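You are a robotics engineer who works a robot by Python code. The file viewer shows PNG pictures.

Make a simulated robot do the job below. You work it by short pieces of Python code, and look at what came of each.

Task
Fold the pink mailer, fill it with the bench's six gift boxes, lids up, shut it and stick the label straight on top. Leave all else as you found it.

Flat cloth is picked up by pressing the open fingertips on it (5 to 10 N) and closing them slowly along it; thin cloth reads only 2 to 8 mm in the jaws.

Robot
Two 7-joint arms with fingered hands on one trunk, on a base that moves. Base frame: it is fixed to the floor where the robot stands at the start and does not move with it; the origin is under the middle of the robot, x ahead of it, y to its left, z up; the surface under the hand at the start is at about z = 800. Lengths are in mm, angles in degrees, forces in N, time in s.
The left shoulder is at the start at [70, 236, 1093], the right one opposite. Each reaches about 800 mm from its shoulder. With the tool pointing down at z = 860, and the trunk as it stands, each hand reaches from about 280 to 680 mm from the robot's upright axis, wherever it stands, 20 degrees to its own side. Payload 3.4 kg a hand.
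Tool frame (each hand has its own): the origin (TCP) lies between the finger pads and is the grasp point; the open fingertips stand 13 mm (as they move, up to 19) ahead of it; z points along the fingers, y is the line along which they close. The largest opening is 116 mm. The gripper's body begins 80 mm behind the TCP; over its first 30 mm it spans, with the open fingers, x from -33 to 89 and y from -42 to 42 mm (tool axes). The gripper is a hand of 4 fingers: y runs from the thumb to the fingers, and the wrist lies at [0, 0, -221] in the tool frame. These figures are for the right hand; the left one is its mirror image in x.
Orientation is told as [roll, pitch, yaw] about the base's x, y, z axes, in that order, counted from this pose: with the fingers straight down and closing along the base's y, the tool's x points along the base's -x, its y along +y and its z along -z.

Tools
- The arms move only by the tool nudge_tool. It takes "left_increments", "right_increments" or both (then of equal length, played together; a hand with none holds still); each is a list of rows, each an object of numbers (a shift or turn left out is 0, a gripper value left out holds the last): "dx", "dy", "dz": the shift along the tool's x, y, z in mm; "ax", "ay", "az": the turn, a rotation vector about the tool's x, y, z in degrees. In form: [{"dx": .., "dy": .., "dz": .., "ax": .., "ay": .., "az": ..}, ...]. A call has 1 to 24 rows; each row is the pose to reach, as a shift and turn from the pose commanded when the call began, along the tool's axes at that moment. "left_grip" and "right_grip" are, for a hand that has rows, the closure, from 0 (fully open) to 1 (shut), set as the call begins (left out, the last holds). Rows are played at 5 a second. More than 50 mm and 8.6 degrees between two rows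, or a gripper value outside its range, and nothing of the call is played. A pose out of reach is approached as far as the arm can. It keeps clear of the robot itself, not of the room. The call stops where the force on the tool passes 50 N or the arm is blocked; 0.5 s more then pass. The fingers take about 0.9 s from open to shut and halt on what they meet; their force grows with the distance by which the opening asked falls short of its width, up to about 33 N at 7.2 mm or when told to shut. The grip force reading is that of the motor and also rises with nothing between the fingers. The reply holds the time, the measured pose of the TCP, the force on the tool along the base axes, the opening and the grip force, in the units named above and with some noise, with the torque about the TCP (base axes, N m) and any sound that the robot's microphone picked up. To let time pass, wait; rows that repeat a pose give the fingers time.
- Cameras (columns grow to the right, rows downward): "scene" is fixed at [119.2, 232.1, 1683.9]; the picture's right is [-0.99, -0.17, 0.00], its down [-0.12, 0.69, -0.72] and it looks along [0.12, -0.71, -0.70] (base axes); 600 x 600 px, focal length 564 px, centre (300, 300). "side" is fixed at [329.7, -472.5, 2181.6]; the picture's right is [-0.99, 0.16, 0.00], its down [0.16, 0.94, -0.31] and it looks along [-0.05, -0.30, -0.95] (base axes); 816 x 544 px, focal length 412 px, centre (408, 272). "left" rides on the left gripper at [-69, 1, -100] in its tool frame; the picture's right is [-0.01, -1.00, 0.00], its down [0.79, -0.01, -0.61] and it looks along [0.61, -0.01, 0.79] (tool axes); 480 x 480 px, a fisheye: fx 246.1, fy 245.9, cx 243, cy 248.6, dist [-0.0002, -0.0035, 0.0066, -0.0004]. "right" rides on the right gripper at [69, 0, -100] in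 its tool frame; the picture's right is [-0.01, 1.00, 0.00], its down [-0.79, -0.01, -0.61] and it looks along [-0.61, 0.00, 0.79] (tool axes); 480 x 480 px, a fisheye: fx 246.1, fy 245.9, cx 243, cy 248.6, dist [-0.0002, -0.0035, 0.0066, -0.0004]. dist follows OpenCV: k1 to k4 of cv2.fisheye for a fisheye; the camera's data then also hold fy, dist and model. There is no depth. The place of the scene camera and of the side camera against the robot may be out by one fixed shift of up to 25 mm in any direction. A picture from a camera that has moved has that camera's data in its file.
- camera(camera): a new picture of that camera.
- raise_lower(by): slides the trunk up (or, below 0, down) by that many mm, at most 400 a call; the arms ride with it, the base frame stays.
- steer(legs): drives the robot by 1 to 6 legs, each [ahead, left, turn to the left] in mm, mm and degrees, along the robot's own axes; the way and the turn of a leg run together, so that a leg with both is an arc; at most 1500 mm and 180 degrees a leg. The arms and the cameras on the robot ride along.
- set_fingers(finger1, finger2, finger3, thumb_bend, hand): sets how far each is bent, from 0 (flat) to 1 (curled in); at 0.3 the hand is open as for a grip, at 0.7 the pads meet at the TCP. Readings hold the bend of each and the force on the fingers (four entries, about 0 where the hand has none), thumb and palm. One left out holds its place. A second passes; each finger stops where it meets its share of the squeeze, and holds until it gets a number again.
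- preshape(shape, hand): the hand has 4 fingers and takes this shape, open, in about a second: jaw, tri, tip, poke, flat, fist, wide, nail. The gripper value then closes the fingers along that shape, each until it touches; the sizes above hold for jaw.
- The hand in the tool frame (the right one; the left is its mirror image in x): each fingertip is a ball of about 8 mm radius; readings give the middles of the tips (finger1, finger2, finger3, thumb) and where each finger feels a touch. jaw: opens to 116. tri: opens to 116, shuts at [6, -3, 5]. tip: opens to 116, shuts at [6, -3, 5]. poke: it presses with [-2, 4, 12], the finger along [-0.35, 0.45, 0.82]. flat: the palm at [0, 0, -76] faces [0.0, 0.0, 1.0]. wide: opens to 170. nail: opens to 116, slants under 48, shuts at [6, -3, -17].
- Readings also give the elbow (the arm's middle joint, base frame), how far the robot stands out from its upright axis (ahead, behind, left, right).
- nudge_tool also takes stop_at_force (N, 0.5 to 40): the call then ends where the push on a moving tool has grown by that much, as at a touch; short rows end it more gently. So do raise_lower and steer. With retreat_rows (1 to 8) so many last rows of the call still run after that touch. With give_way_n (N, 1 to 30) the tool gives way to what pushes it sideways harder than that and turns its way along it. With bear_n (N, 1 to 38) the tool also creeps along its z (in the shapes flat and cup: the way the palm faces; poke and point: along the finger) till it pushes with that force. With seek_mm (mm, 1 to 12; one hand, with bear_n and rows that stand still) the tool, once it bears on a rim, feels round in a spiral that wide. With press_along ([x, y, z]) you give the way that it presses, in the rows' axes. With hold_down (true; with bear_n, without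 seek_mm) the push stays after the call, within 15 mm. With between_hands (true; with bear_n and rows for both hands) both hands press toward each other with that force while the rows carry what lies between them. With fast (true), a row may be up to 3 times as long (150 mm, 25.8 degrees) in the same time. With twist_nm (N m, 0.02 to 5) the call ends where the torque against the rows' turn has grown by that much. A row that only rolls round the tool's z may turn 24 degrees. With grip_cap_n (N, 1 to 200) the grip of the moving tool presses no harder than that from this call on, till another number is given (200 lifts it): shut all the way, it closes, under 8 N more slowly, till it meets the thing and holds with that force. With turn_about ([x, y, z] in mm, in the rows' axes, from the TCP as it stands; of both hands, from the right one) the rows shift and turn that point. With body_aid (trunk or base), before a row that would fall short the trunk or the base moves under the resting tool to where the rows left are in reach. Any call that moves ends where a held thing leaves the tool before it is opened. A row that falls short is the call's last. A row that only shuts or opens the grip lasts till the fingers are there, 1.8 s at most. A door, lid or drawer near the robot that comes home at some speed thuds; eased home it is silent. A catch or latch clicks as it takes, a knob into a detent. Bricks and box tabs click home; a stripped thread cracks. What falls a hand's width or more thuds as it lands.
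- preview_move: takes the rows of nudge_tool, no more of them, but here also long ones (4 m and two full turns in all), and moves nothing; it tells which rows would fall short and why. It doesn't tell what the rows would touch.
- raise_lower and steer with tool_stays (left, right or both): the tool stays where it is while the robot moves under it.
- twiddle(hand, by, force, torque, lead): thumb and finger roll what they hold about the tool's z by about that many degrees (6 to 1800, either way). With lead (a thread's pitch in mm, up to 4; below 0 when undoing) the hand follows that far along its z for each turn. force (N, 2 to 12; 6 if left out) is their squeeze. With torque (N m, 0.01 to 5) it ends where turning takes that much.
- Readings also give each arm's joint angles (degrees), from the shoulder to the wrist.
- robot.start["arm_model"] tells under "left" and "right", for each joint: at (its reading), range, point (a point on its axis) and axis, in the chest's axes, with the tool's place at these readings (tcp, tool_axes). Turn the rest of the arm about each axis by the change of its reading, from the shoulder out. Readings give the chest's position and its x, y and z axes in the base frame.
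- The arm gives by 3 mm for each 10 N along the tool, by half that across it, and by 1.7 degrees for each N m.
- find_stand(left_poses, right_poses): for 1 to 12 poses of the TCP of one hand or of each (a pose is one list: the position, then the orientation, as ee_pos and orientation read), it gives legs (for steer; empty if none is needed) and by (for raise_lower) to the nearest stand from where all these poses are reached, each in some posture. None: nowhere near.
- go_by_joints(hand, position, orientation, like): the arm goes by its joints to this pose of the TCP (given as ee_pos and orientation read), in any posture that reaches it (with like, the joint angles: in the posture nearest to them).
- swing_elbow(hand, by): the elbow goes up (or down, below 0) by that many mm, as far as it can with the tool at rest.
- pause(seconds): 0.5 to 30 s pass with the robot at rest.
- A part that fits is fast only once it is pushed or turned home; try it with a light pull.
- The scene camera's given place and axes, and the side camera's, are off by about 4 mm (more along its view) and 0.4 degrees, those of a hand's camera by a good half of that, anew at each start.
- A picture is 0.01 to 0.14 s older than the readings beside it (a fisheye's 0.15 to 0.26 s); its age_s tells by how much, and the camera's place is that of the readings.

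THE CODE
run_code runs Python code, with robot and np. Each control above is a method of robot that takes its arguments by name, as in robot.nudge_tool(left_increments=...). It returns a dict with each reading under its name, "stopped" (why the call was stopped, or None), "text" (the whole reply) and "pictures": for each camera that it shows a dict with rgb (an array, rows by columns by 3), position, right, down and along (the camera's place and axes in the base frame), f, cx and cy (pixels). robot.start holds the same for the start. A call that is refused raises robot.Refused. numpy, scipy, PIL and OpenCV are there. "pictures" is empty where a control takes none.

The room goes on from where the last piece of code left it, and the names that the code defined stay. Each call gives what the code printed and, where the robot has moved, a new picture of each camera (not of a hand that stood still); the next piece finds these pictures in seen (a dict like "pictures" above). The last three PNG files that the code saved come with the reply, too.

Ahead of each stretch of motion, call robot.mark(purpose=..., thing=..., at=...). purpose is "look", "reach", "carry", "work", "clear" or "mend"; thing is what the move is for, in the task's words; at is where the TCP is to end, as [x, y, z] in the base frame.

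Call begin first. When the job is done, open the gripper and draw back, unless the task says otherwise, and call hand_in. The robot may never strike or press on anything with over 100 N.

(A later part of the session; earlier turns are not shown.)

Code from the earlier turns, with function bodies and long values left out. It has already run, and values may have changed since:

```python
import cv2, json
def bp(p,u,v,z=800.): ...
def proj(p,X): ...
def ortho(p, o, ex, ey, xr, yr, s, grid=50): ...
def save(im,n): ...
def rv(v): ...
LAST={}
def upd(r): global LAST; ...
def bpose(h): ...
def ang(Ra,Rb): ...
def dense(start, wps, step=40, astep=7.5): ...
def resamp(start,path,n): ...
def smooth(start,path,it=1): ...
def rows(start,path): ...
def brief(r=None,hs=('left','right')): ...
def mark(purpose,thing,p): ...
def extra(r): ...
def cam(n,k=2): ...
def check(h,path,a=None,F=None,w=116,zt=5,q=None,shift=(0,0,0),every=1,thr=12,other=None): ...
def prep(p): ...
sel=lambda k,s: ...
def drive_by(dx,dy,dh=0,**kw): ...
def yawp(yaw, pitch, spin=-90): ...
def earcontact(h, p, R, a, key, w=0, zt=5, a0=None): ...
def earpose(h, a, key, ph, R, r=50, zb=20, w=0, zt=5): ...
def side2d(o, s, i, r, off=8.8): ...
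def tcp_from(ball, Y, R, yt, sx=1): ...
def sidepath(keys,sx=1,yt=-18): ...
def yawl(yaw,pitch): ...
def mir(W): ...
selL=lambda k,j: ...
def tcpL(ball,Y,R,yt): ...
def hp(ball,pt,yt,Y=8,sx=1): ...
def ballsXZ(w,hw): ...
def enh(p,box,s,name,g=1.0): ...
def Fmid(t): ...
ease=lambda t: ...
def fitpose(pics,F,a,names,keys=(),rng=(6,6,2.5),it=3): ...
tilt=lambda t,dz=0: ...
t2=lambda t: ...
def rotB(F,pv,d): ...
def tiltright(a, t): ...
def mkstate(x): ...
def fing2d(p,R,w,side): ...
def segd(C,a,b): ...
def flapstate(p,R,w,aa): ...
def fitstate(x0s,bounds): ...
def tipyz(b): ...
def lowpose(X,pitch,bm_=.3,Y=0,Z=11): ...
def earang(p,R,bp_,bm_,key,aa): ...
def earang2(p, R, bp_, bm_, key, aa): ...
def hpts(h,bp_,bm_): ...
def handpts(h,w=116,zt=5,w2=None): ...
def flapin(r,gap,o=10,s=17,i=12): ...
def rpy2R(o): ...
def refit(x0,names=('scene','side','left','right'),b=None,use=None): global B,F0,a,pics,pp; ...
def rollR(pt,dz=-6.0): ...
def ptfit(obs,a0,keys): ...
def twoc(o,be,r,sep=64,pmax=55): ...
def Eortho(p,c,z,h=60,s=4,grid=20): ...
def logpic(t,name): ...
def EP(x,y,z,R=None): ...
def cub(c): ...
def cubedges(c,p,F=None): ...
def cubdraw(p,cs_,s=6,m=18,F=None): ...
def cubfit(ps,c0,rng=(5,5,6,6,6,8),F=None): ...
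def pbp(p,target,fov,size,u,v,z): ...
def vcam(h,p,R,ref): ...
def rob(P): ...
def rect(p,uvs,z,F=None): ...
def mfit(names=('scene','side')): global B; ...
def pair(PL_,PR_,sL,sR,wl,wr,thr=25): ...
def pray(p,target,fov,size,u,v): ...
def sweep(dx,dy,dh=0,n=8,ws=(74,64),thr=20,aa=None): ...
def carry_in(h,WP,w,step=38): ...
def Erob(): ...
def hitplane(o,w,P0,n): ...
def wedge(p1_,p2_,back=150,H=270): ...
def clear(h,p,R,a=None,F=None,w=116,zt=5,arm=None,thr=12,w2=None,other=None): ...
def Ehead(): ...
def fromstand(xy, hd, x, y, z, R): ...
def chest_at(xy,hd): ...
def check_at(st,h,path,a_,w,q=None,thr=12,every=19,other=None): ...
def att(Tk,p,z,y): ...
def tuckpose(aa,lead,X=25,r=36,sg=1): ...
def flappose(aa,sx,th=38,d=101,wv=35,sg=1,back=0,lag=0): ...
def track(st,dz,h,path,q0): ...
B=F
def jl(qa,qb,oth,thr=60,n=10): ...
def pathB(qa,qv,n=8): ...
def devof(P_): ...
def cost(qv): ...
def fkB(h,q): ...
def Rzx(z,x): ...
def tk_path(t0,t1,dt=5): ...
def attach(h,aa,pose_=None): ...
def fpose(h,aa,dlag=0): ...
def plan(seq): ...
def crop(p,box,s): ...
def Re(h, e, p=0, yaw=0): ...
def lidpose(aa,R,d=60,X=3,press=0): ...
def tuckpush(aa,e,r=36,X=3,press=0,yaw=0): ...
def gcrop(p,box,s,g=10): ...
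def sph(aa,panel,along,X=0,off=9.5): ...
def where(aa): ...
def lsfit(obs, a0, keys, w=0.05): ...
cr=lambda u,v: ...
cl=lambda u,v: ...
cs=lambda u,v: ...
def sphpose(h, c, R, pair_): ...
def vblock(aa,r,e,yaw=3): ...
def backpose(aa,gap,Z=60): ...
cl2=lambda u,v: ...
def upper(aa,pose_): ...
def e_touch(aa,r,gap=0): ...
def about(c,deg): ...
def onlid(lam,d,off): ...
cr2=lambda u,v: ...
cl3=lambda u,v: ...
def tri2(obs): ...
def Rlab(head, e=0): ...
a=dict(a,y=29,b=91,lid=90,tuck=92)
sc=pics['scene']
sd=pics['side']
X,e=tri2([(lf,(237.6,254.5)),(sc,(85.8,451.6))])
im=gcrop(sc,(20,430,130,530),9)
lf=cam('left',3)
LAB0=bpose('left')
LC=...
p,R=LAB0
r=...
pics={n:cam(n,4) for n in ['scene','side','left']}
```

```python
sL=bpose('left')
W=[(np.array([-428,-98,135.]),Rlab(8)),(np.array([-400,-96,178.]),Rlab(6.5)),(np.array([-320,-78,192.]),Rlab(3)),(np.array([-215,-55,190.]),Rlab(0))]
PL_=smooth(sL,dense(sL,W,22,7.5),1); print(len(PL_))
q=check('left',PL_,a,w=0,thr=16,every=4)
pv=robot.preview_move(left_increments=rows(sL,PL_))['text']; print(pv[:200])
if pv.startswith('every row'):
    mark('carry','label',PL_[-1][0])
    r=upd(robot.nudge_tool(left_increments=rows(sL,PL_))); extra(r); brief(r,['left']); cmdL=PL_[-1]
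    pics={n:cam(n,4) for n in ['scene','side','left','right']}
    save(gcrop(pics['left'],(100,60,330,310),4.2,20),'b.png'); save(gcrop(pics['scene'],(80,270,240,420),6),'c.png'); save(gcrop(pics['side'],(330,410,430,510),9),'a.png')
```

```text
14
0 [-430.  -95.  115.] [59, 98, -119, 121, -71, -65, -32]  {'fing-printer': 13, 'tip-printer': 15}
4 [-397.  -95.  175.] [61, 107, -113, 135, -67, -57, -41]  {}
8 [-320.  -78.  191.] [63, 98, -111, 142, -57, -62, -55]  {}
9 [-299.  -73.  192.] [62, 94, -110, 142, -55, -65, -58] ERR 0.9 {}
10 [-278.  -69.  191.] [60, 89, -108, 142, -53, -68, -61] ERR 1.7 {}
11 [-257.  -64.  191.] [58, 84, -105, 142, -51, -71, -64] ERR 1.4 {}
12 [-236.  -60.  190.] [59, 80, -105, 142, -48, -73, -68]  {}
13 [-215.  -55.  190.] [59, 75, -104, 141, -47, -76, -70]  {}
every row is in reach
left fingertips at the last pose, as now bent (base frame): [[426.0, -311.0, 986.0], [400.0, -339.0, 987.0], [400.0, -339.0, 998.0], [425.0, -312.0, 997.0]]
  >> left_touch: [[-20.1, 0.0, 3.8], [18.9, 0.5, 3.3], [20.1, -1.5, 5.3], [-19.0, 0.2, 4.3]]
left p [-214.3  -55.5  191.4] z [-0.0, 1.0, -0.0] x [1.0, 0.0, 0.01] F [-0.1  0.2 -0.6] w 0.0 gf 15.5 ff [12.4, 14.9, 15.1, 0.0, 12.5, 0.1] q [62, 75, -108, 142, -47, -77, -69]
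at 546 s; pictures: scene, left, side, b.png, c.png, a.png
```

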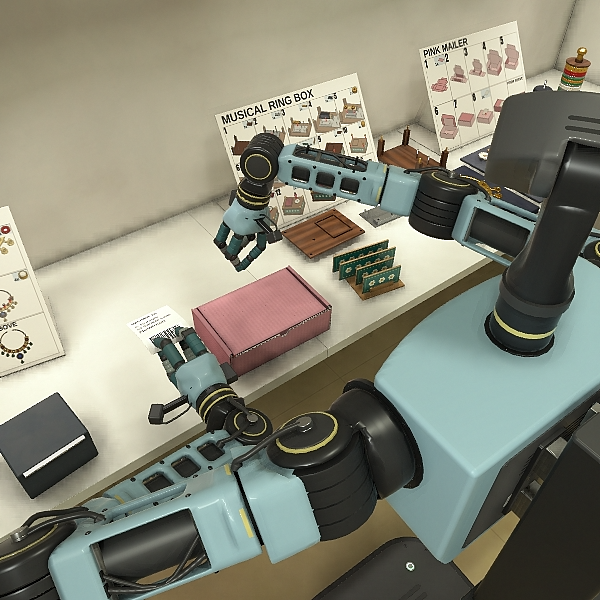

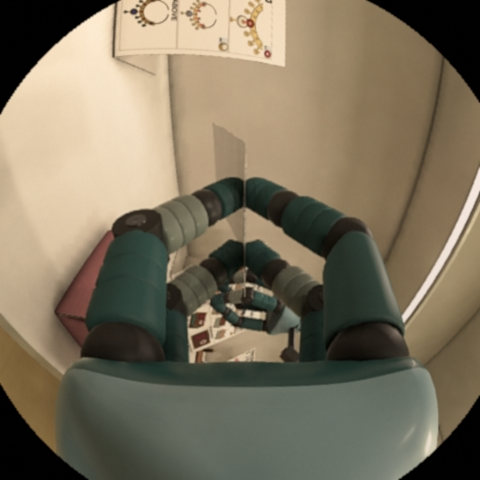

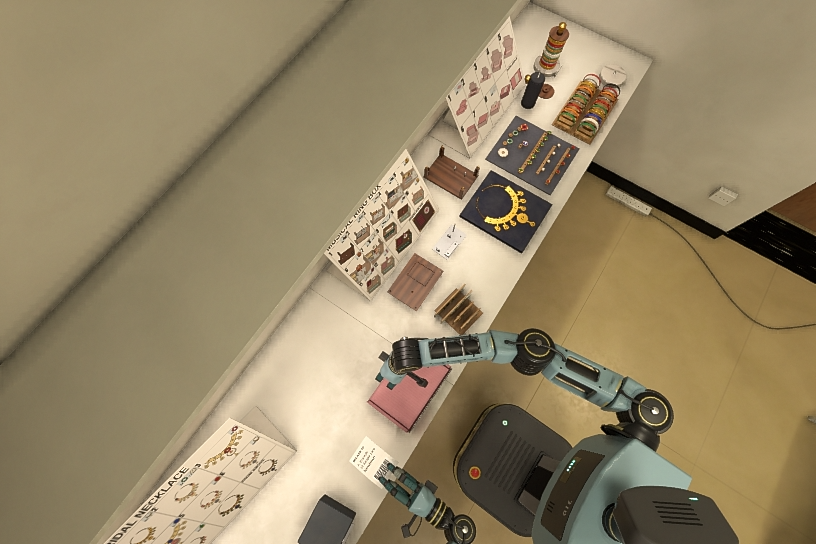

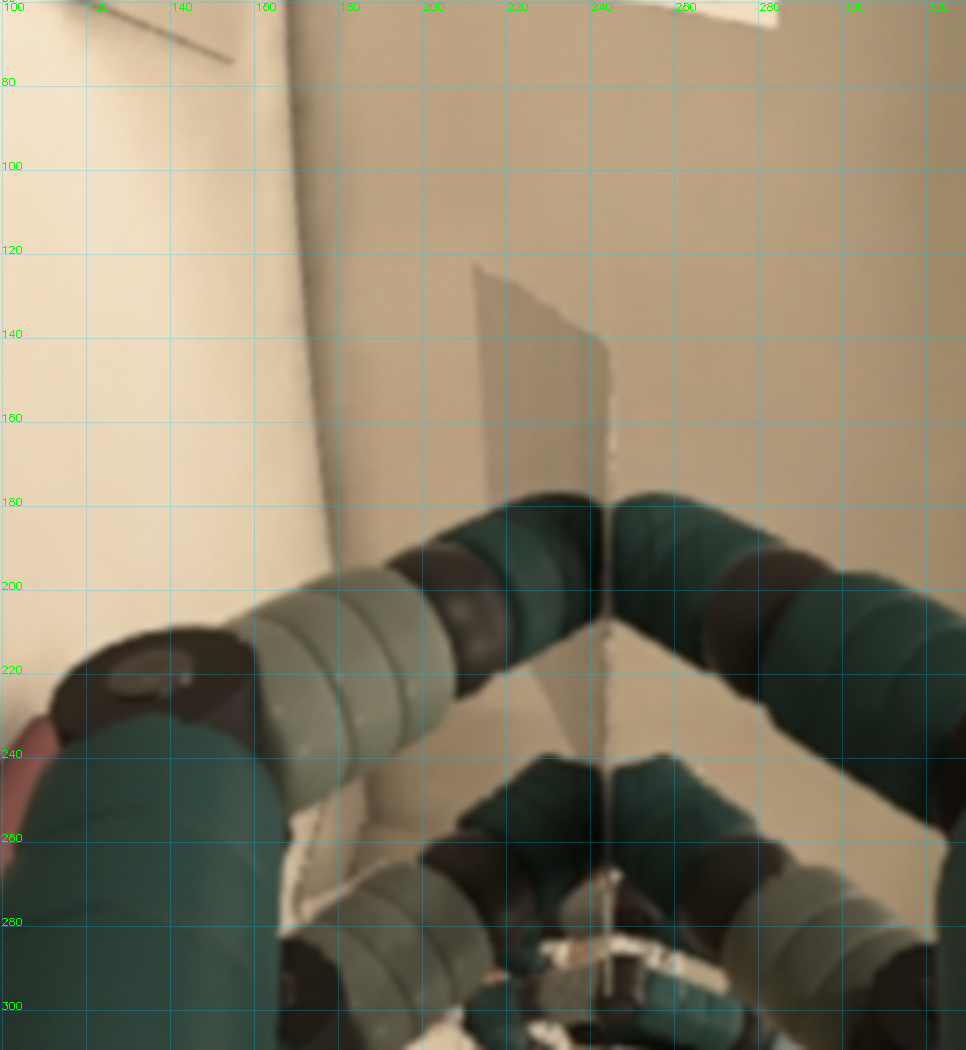

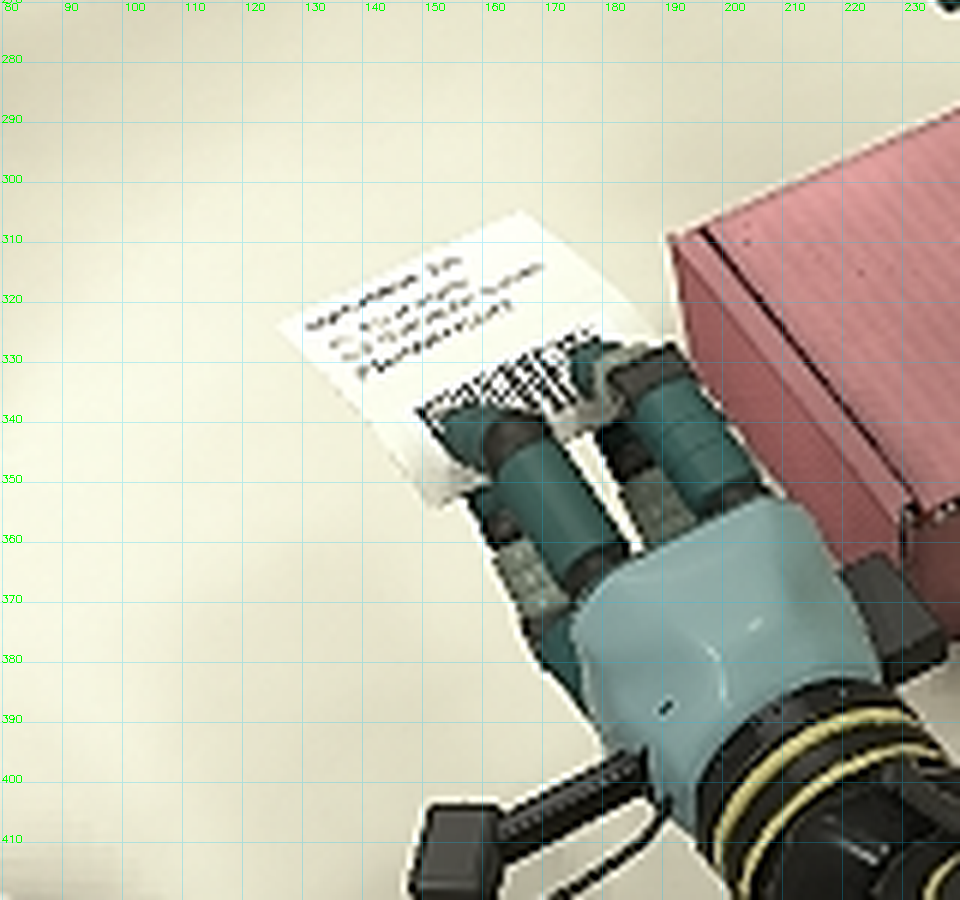

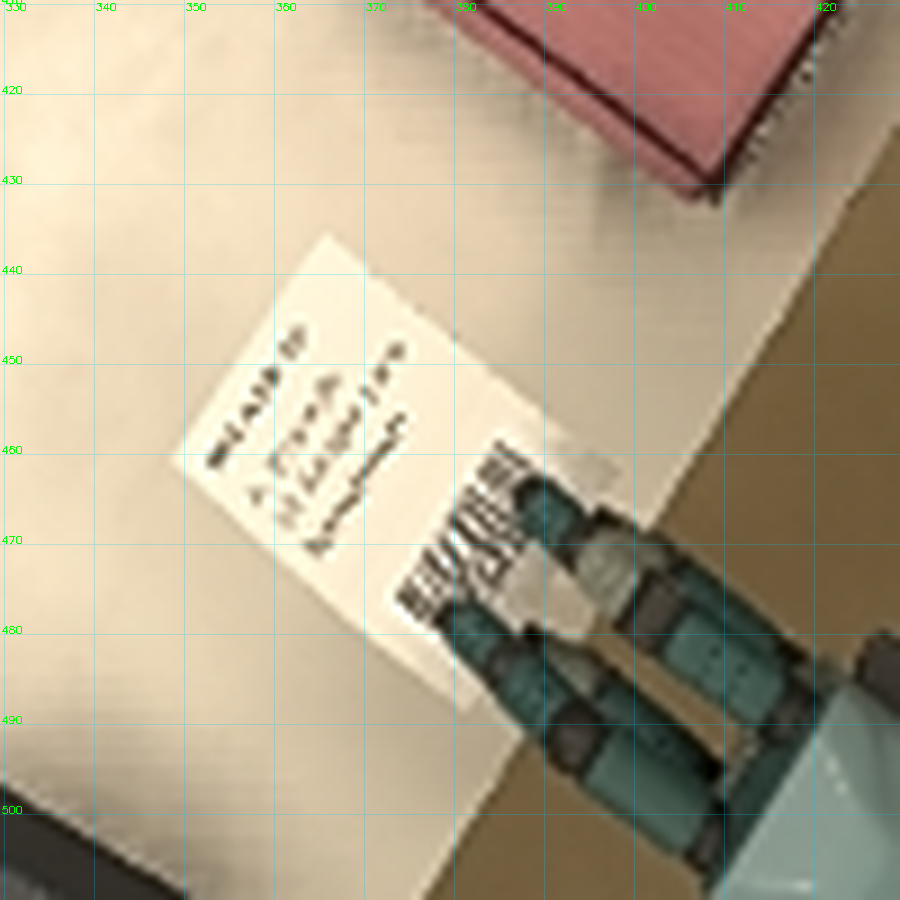

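```python
pics={n:cam(n,10) for n in ['scene','side','left','right']}
lf,sc,sd=pics['left'],pics['scene'],pics['side']; p,R=bpose('left')
for nm,obs in dict(BL=[(sc,(125.7,323.7)),(sd,(348.3,460.7)),(lf,(212.2,122.2))],BL2=[(sc,(125.7,323.7)),(sd,(348.3,460.7))],BR=[(sc,(166.3,304.3)),(sd,(365.8,435.3))],FL=[(sc,(153,354.3)),(sd,(381.3,488.6))]).items():
    X,e=tri2(obs); print(nm,B.l(X).round(1),(R.T@(B.l(X)-p)).round(1),e.round(1))
def stretch(im,lo=2,hi=98):
    g=im.astype(float); a_,b_=np.percentile(g,lo),np.percentile(g,hi); return np.clip((g-a_)/(b_-a_)*255,0,255).astype(np.uint8)
save(stretch(crop(lf,(200,112,255,180),14)),'a.png')
g=crop(sc,(120,298,200,360),12).astype(float); save(np.clip((g-215)*6.3,0,255).astype(np.uint8),'b.png')
g=crop(sd,(342,428,405,495),13).astype(float); save(np.clip((g-195)*4.2,0,255).astype(np.uint8),'c.png')
```

```text
BL [-251.8   44.8  166. ] [-37.4  24.8 100.5] [ 0.6 -0.1  0.8 -0.9  0.1 -0.7]
BL2 [-253.4   44.5  167.1] [-38.9  23.8 100.1] [-0.4  0.   0.5 -0.3]
BR [-177.    44.9  169.7] [ 37.4  21.5 100.4] [-0.  0.  0. -0.]
FL [-250.7  -66.5  192.8] [-36.4  -1.5 -10.9] [-0.7  0.   1.1 -0.6]
at 546 s; pictures: a.png, b.png, c.png
```

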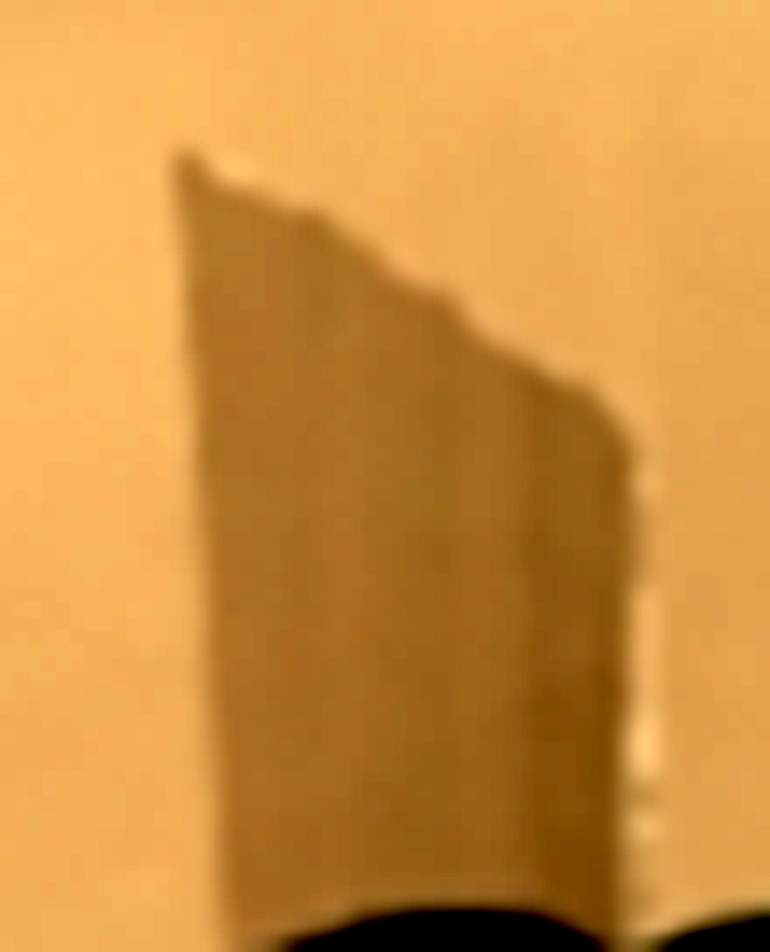

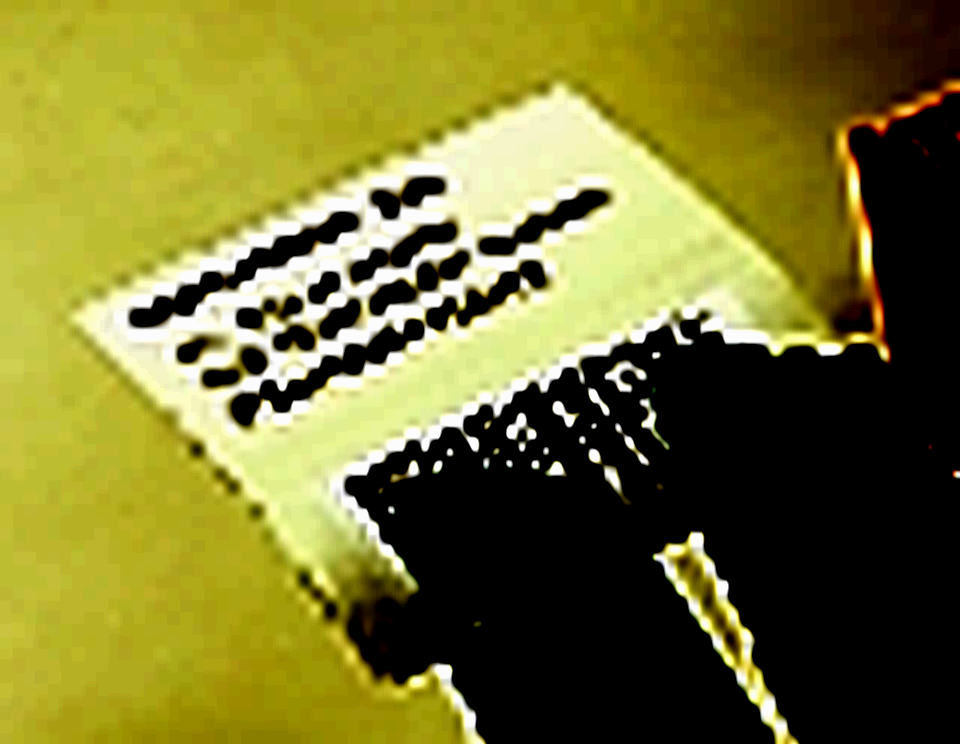

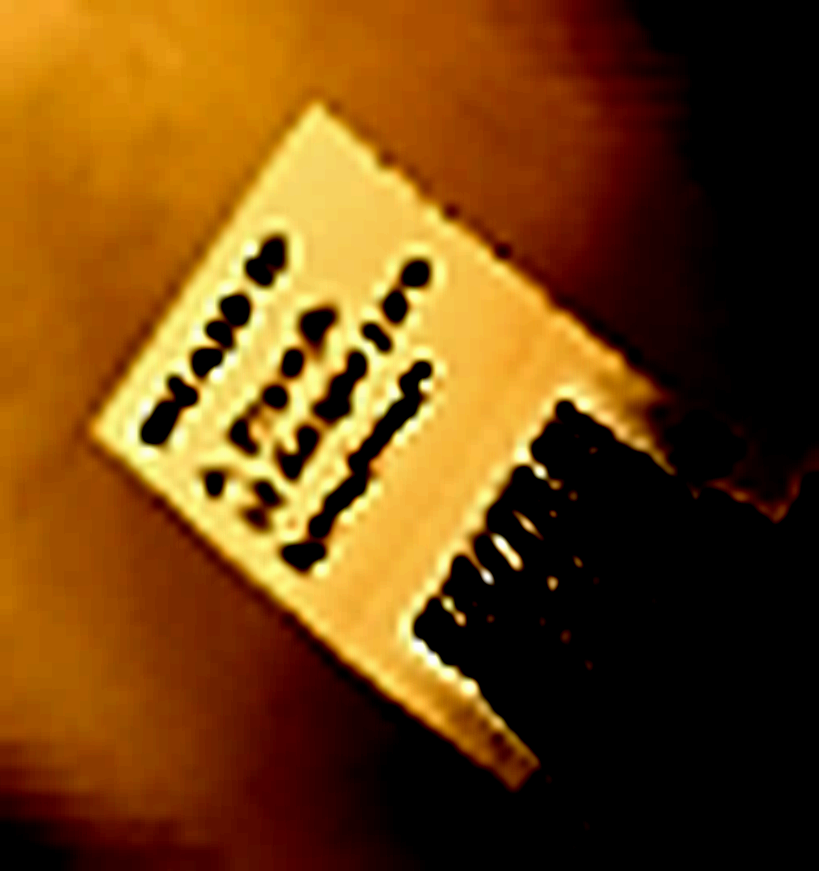

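```python
def top(p,z=71.5,xr=(-135,145),yr=(-65,125),s=4,grid=20): return ortho(p,B.w([0,0,z]),B.R[:,0],B.R[:,1],xr,yr,s,grid)
save(top(pics['scene']),'a.png'); save(top(pics['right']),'b.png'); save(top(pics['side']),'c.png')
```

```text
at 546 s; pictures: a.png, b.png, c.png
```

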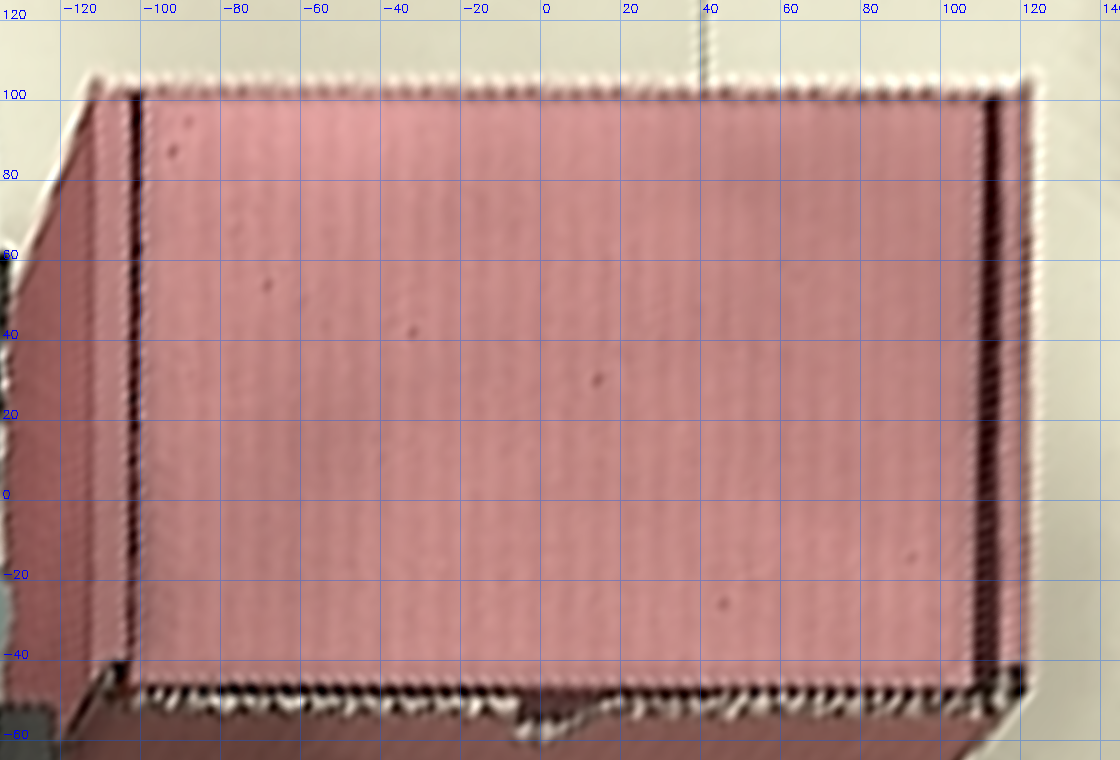

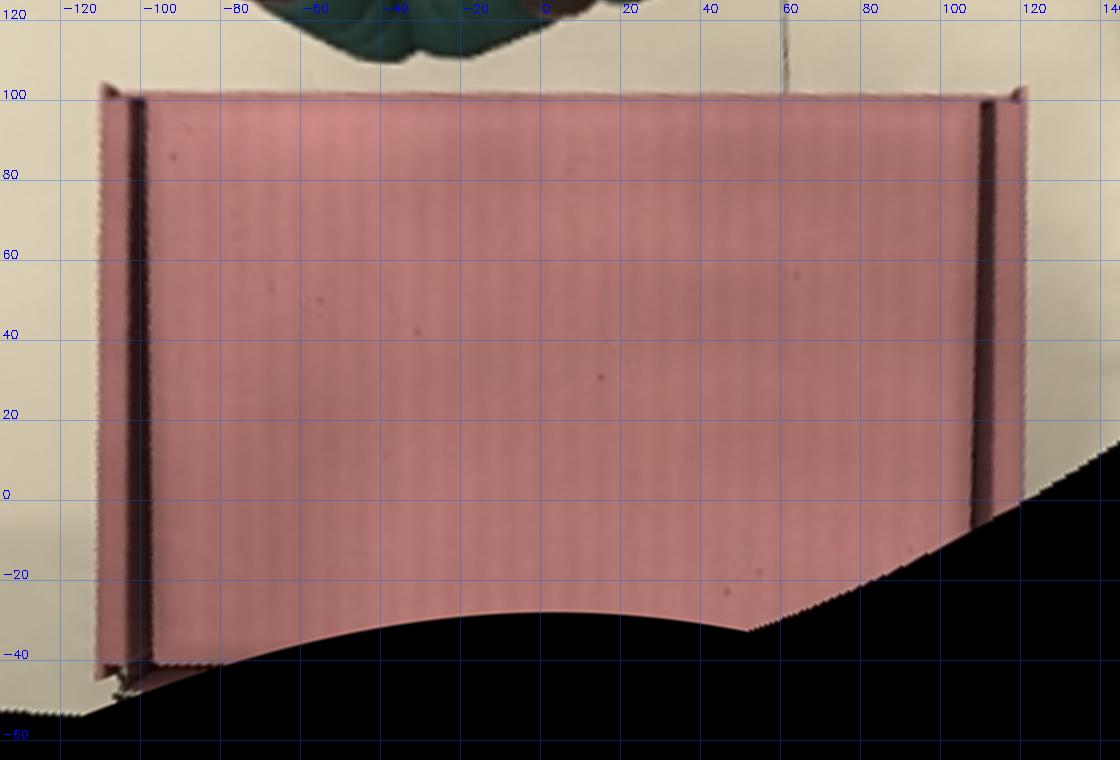

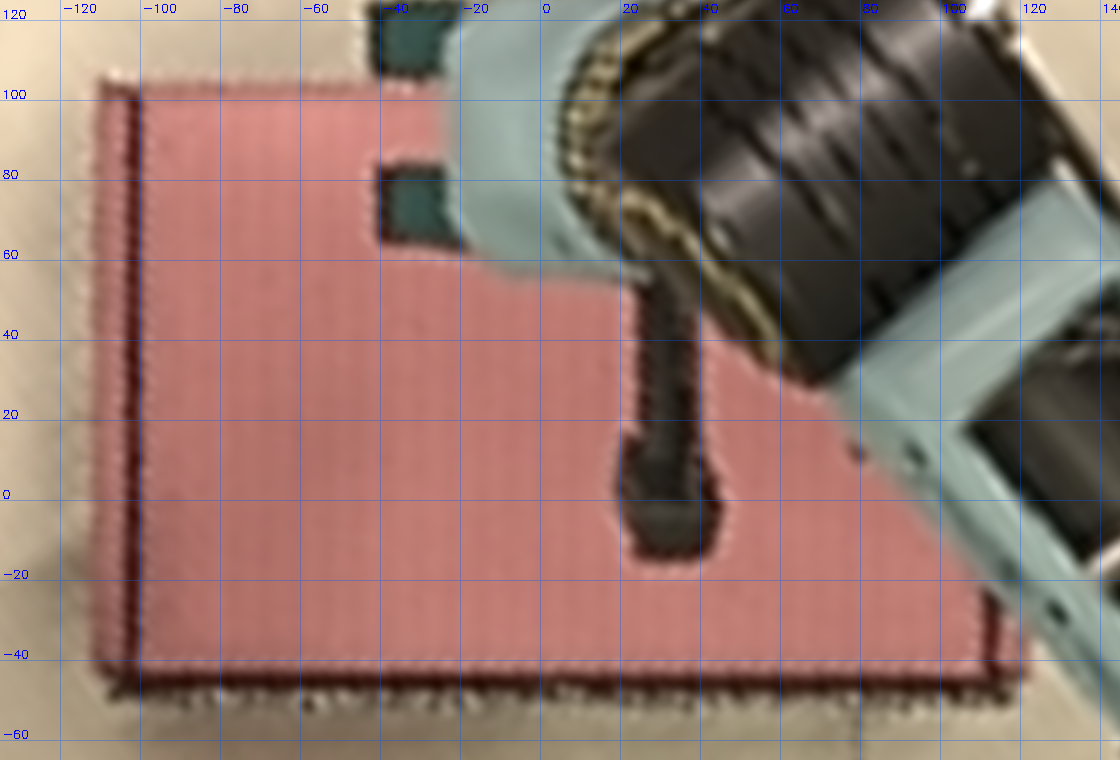

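```python
SCl=dict(a,x=5.5,y=28.5,tz=-0.35,b=91,lid=90.6,tuck=92)
HD=-0.35; XL=20.5; YF=85.5
def labpose(e,Y,Z): return (np.array([XL+0.5+(Y-28)*0.006,Y,Z]),Rlab(HD,e))
hov=labpose(15,-5.6,135); tch=labpose(15,-5.6,119.7); fin=labpose(32,-13.8,100.5)
def Rp(e,lean=0): return rv([0,lean,0])@rv([90-e,0,0])@yawp(90+HD,0)
print(Rp(85).round(2))
def presspose(Y,Z,e=85): R=Rp(e); return (np.array([XL,Y,Z])-R@[0,0,4.5],R)
hovR=presspose(100,160); tack=presspose(74,79.7)
sL=bpose('left'); sR=bpose('right')
W=[(np.array([-120,-32,178.]),Rlab(0,5)),(np.array([-30,-12,158.]),Rlab(HD,12)),hov]
PL_=smooth(sL,dense(sL,W,24,7.5),1); n=len(PL_)
PR_=dense(sR,[hovR],30,8); print(n,len(PR_)); n=max(n,len(PR_)); PL_=resamp(sL,PL_,n); PR_=resamp(sR,PR_,n)
qL=check('left',PL_,SCl,w=0,thr=14,every=4); qR=check('right',PR_,SCl,w=0,thr=14,every=4); pair(PL_,PR_,sL,sR,0,0,thr=35)
print('place'); check('left',[tch,fin],SCl,w=0,thr=10,q=qL); check('right',[tack,presspose(-22,76.5)],SCl,w=0,thr=5,q=qR); pair([fin],[tack],fin,tack,10,0,thr=40)
print(robot.preview_move(left_increments=rows(sL,PL_+[tch,fin]),right_increments=rows(sR,PR_+[hovR,tack]))['text'][:200])
```

```text
[[ 1.  -0.   0. ]
 [-0.  -1.   0.1]
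 [-0.  -0.1 -1. ]]
12 12
0 [-195.  -51.  189.] [63, 70, -107, 141, -43, -80, -72]  {}
4 [-119.  -32.  177.] [62, 50, -103, 134, -32, -89, -80]  {}
8 [-31. -13. 157.] [61, 30, -97, 121, -20, -93, -85]  {}
11 [ 21.  -6. 135.] [60, 19, -96, 110, -17, -93, -85]  {}
0 [ -5.  92. 161.] [84, -1, -73, 41, 79, -84, -60]  {}
4 [  4.  95. 162.] [87, -8, -75, 27, 80, -87, -95]  {}
8 [ 13.  98. 163.] [90, -17, -77, 11, 79, -88, -130] ERR 0.7 {}
9 [ 16.  98. 164.] [90, -17, -78, 11, 78, -88, -137] ERR 0.9 {}
10 [ 18.  99. 164.] [91, -17, -78, 11, 78, -88, -144] ERR 0.7 {}
11 [ 20. 100. 164.] [91, -17, -79, 12, 77, -88, -151]  {}
hand-hand {}
place
0 [ 21.  -6. 120.] [59, 18, -97, 108, -19, -92, -84]  {}
1 [ 21. -14. 100.] [58, 19, -89, 110, 1, -91, -91]  {'fing-f': 8}
0 [20. 74. 84.] [80, -3, -83, 42, 74, -84, -136]  {'tip-lid': 0}
1 [ 20. -22.  81.] [76, 14, -84, 82, 72, -88, -113]  {'tip-lid': 0}
hand-hand {0: 18}
every row is in reach
left fingertips at the last pose, as now bent (base frame): [[288.0, -505.0, 893.0], [261.0, -532.0, 894.0], [266.0, -537.0, 903.0], [292.0, -509.0, 903.0]]
right fingertips at t
at 546 s; pictures: scene, side
```

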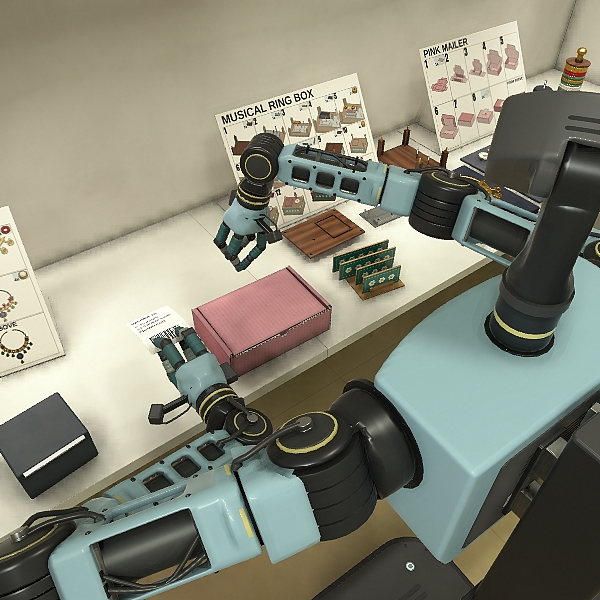

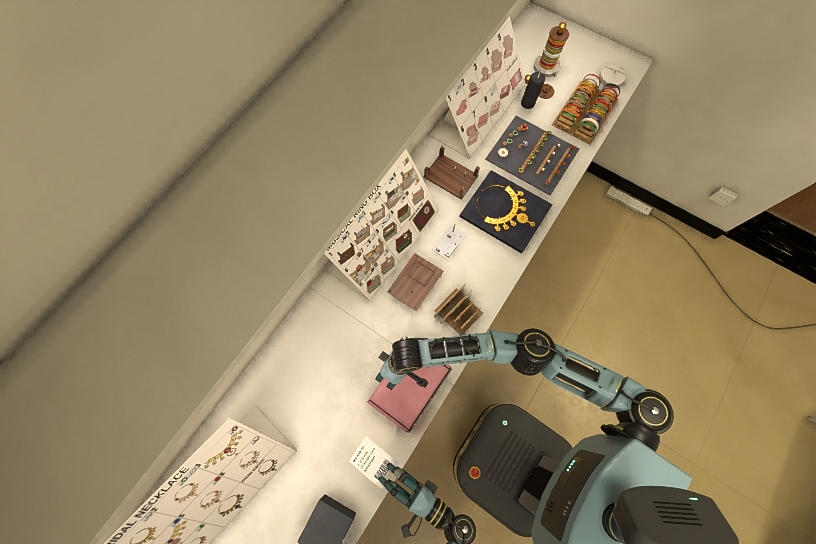

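```python
hovR=presspose(84,146); PR_=resamp(sR,dense(sR,[hovR],30,8),n); pair(PL_,PR_,sL,sR,0,0,thr=25)
print(max(ang(x[1],y[1]) for x,y in zip([sR]+PR_,PR_)))
mark('carry','label',hov[0])
r=upd(robot.nudge_tool(left_increments=rows(sL,PL_),right_increments=rows(sR,PR_))); extra(r); brief(r); cmdL=PL_[-1]; cmdR=PR_[-1]
pics={n_:cam(n_,6) for n_ in ['scene','side','left','right']}
save(gcrop(pics['scene'],(200,240,340,380),7),'a.png'); save(gcrop(pics['right'],(200,0,480,300),3.5,20),'b.png'); save(gcrop(pics['left'],(140,70,300,260),5,20),'c.png')
```

```text
hand-hand {}
7.336293967859276
  >> left_touch: [[-18.7, -0.2, 3.5], [18.2, 0.1, 3.5], [19.1, -0.8, 4.2], [-18.0, 0.0, 3.9]]
left p [ 19.2  -6.6 135.1] z [0.01, 0.97, -0.25] x [1.0, -0.01, -0.0] F [ 0.4 -0.1  1. ] w 0.0 gf 15.2 ff [12.1, 15.3, 15.6, 0.1, 12.1, 0.0] q [60, 20, -96, 112, -18, -93, -85]
right p [ 20.6  84.7 150.6] z [0.0, 0.09, -1.0] x [1.0, -0.01, 0.0] F [ 0.1 -0.4  0.6] w 0.1 gf 25.1 ff [0.0, 0.0, 0.0, 0.1, 0.0, 0.0] q [86, -5, -78, 38, 74, -91, -138]
at 550 s; pictures: scene, right, left, side, a.png, b.png, c.png
```

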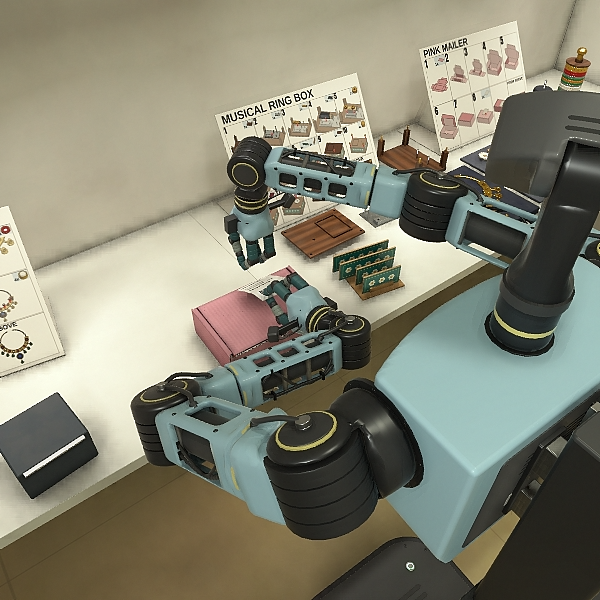

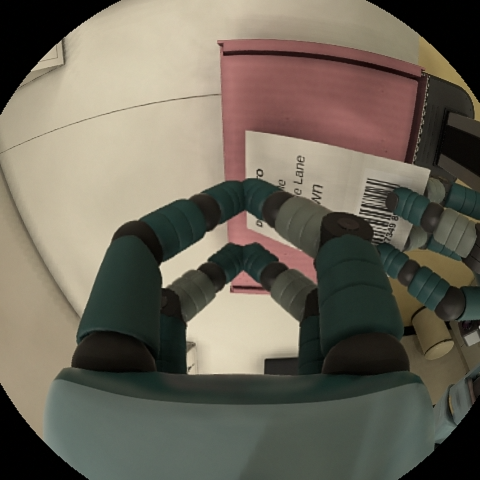

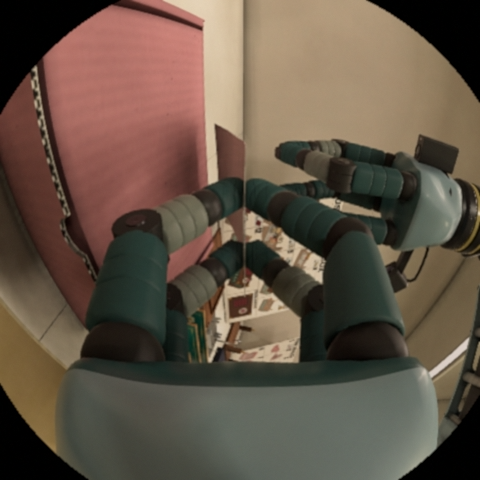

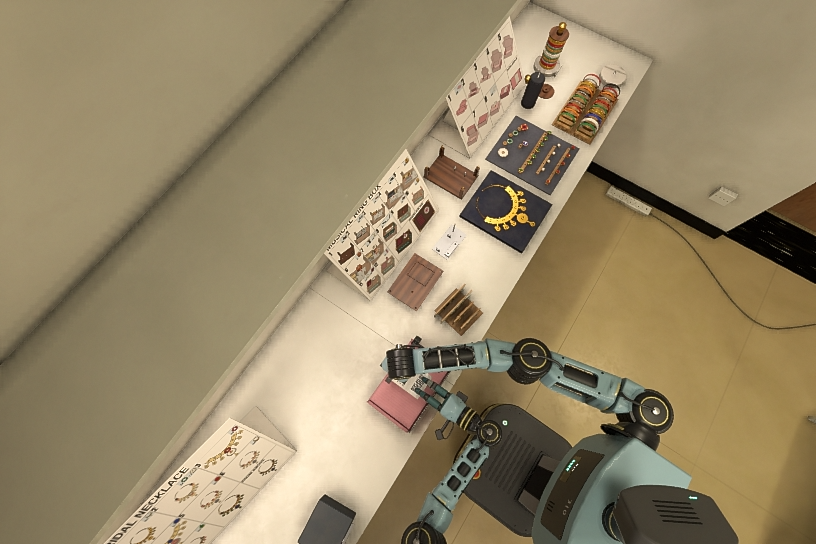

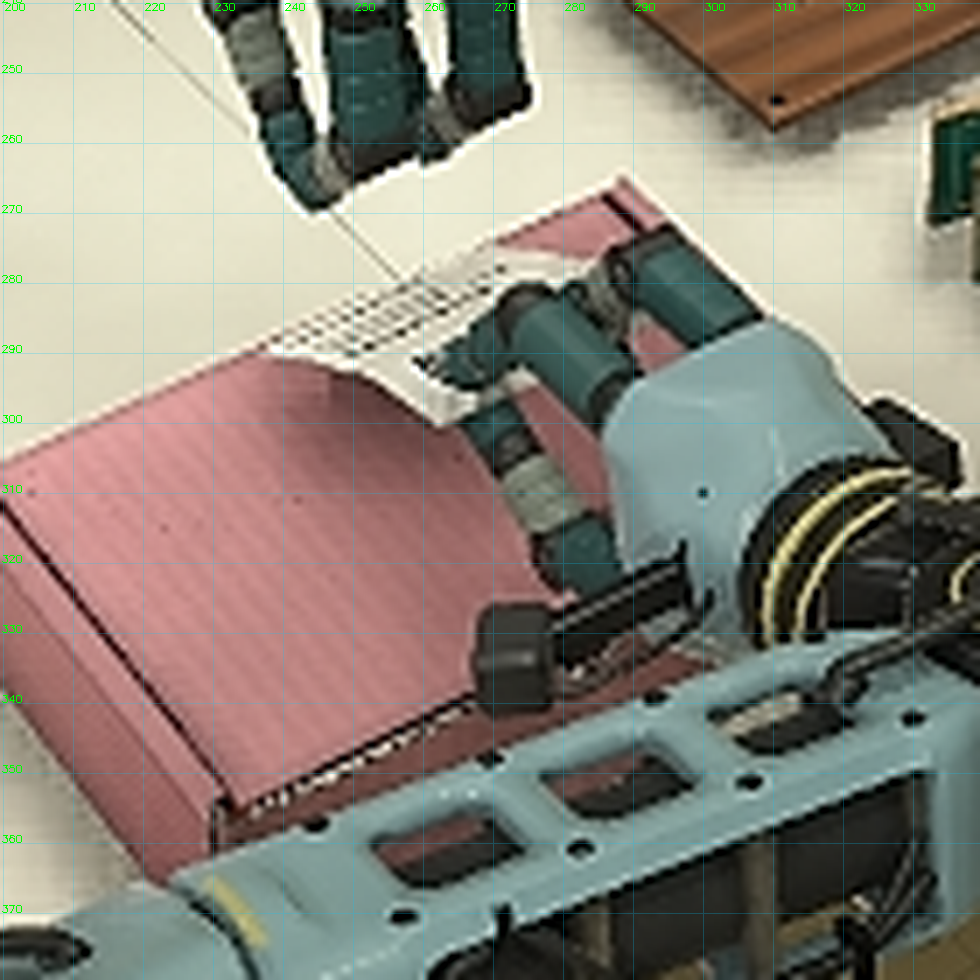

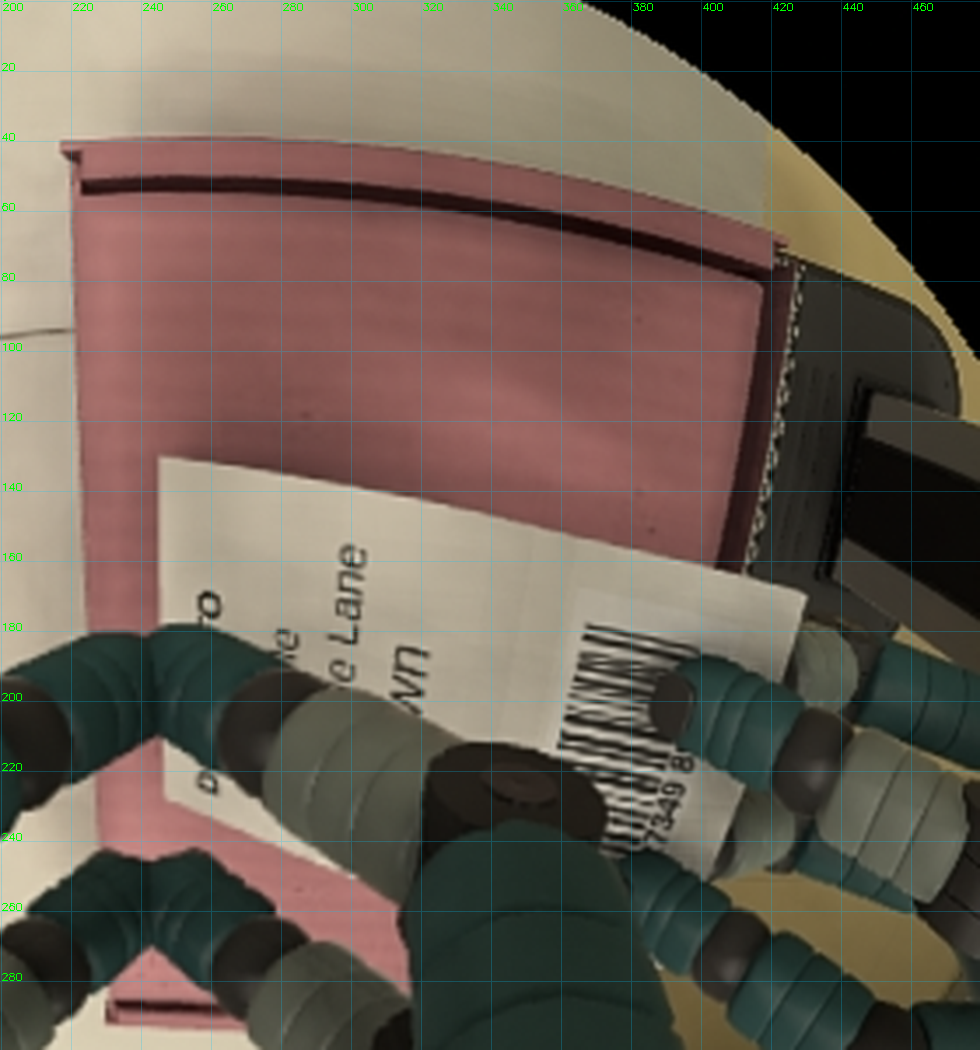

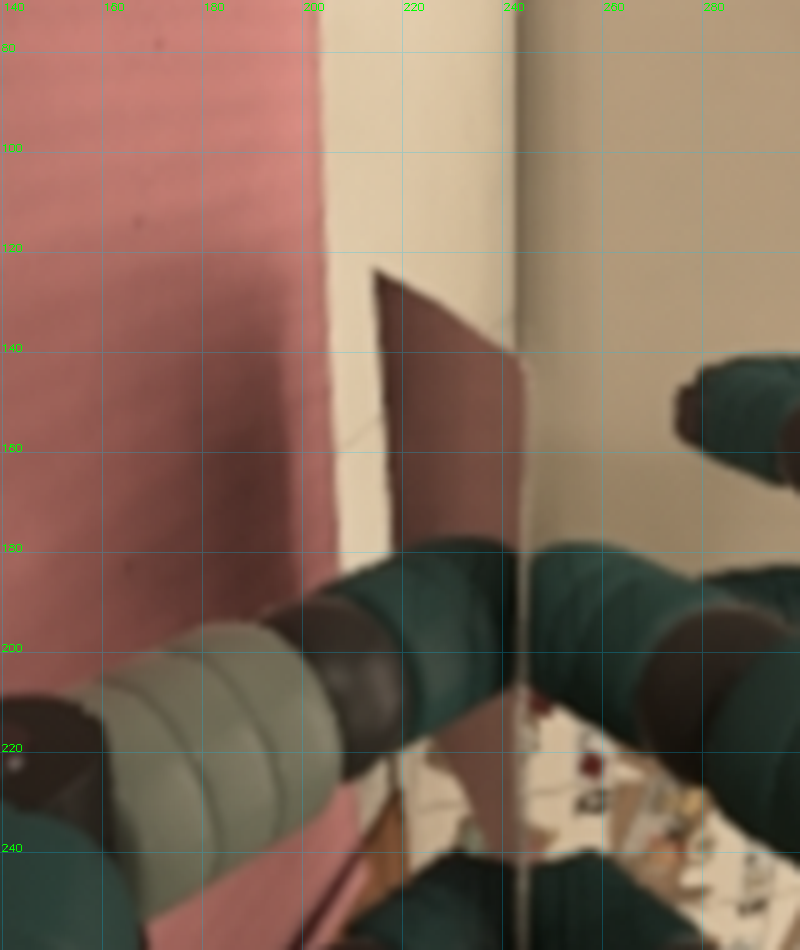

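```python
rt,lf=pics['right'],pics['left']
X,e=tri2([(rt,(246.3,227.8)),(lf,(214.2,123.0)),(pics['scene'],(236.6,289.3))]); BLp=B.l(X); print('BL',BLp.round(1),e.round(1))
g=lambda u,v,z:B.l(bp(rt,u,v,800+z))
def edge_u(img,v,u0,u1):
    row=img[int(v)-1:int(v)+2,u0:u1].astype(float).mean(0)[:,1]; d=np.abs(np.diff(row)); i=d.argmax(); w=d[max(0,i-2):i+3]; return u0+0.5+(np.arange(max(0,i-2),max(0,i-2)+len(w))*w).sum()/w.sum()
for nm,vs,(u0,u1),z in (('label',list(range(134,176,4))+list(range(216,226,3)),(238,254),BLp[2]),('lid',list(range(60,176,8))+list(range(222,240,4)),(214,234),71.5)):
    P_=np.array([g(edge_u(rt['rgb'],v,u0,u1),v,z) for v in vs]); c=np.polyfit(P_[:,0],P_[:,1],1); print(nm,'angle %.2f'%np.degrees(np.arctan(c[0])),'Y at X=20: %.1f'%np.polyval(c,20),(P_[:,1]-np.polyval(c,P_[:,0])).std().round(2))
print('BR',g(244.8,129.8,BLp[2]).round(1),'BL',g(246.3,227.8,BLp[2]).round(1))
p,R=bpose('left'); FR=p+R@[38,0,-10]; print('FR',FR.round(1),g(430,169.5,FR[2]).round(1))
```

```text
BL [-16.9  86.3  87.3] [-0.1  0.1 -0.   0.2 -0.2  0.2]
label angle 0.22 Y at X=20: 86.4 0.11
lid angle -1.45 Y at X=20: 105.2 1.98
BR [59.3 86.4 87.3] BL [-16.8  86.3  87.3]
FR [ 57.1 -16.6 137.6] [ 58.6 -15.9 137.6]
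at 550 s; pictures: none, as the robot has not moved
```

```python
def edge_out(img,v,u0,u1):
    row=img[int(v)-1:int(v)+2,u0:u1].astype(float).mean(0)[:,1]; d=np.clip(-np.diff(row),0,None); i=d.argmax(); w=d[max(0,i-2):i+3]; return u0+0.5+(np.arange(max(0,i-2),max(0,i-2)+len(w))*w).sum()/w.sum()
vs=list(range(60,90,6))+list(range(102,176,6))+list(range(224,240,4))
P_=np.array([g(edge_out(rt['rgb'],v,int(220+(v-55)*0.04)-5,int(220+(v-55)*0.04)+5),v,71.5) for v in vs]); c=np.polyfit(P_[:,0],P_[:,1],1); print('lid angle %.2f'%np.degrees(np.arctan(c[0])),np.polyval(c,20).round(1),(P_[:,1]-np.polyval(c,P_[:,0])).std().round(2))
print('right wall',g(217,40,71.5).round(1),g(424,68,71.5).round(1),'lid front',g(417,82,67.5).round(1),g(404,160,67.5).round(1))
```

```text
lid angle -0.46 104.3 0.07
right wall [123.7 105.   71.5] [122.4 -44.4  71.5] lid front [110.1 -41.7  67.5] [ 44.3 -41.6  67.5]
at 550 s; pictures: none, as the robot has not moved
```

```python
HD=-1.0
def labpose(e,Y,Z): return (np.array([XL-0.2+(Y+5.6)*0.006,Y,Z]),Rlab(HD,e))
PL2=[labpose(15,-5.4,129),labpose(15,-5.3,123.5),labpose(15,-5.3,119.5),labpose(19,-7.6,114.5),labpose(23.5,-9.8,109.6),labpose(28,-11.7,104.8),labpose(32,-13.2,100.5)]
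HD=-0.45
PR2=[presspose(y,z) for y,z in zip(np.linspace(84,76,8)[1:],np.linspace(146,94,8)[1:])]
pair(PL2,PR2,cmdL,cmdR,0,0,thr=22)
mark('carry','label',PL2[-1][0])
r=upd(robot.nudge_tool(left_increments=rows(cmdL,PL2),right_increments=rows(cmdR,PR2),stop_at_force=5)); extra(r); brief(r)
if not r['stopped']: cmdL=PL2[-1]; cmdR=PR2[-1]
pics={n_:cam(n_,4) for n_ in ['scene','side','left','right']}
save(top(pics['right'],71.5,(-60,130),(-55,115),5,10),'a.png'); save(gcrop(pics['left'],(120,70,320,300),4.5,20),'c.png')
```

```text
hand-hand {}
  >> left_touch: [[-17.8, -0.4, 4.2], [18.6, -0.7, 3.3], [19.4, -1.4, 5.0], [-17.6, 0.0, 3.5]]
left p [ 18.7 -14.4 100.7] z [0.02, 0.85, -0.53] x [1.0, -0.02, -0.0] F [0.6 0.1 0.3] w 0.0 gf 14.7 ff [12.1, 15.2, 15.8, 0.0, 12.0, 0.0] q [59, 21, -90, 112, 0, -90, -91]
right p [19.5 76.5 99.1] z [0.0, 0.09, -1.0] x [1.0, -0.01, 0.0] F [-0.2 -1.2 -0.8] w 0.1 gf 25.0 ff [0.1, 0.1, 0.0, 0.0, 0.0, 0.1] q [81, -3, -81, 42, 74, -86, -135]
at 553 s; pictures: scene, right, left, side, a.png, c.png
```

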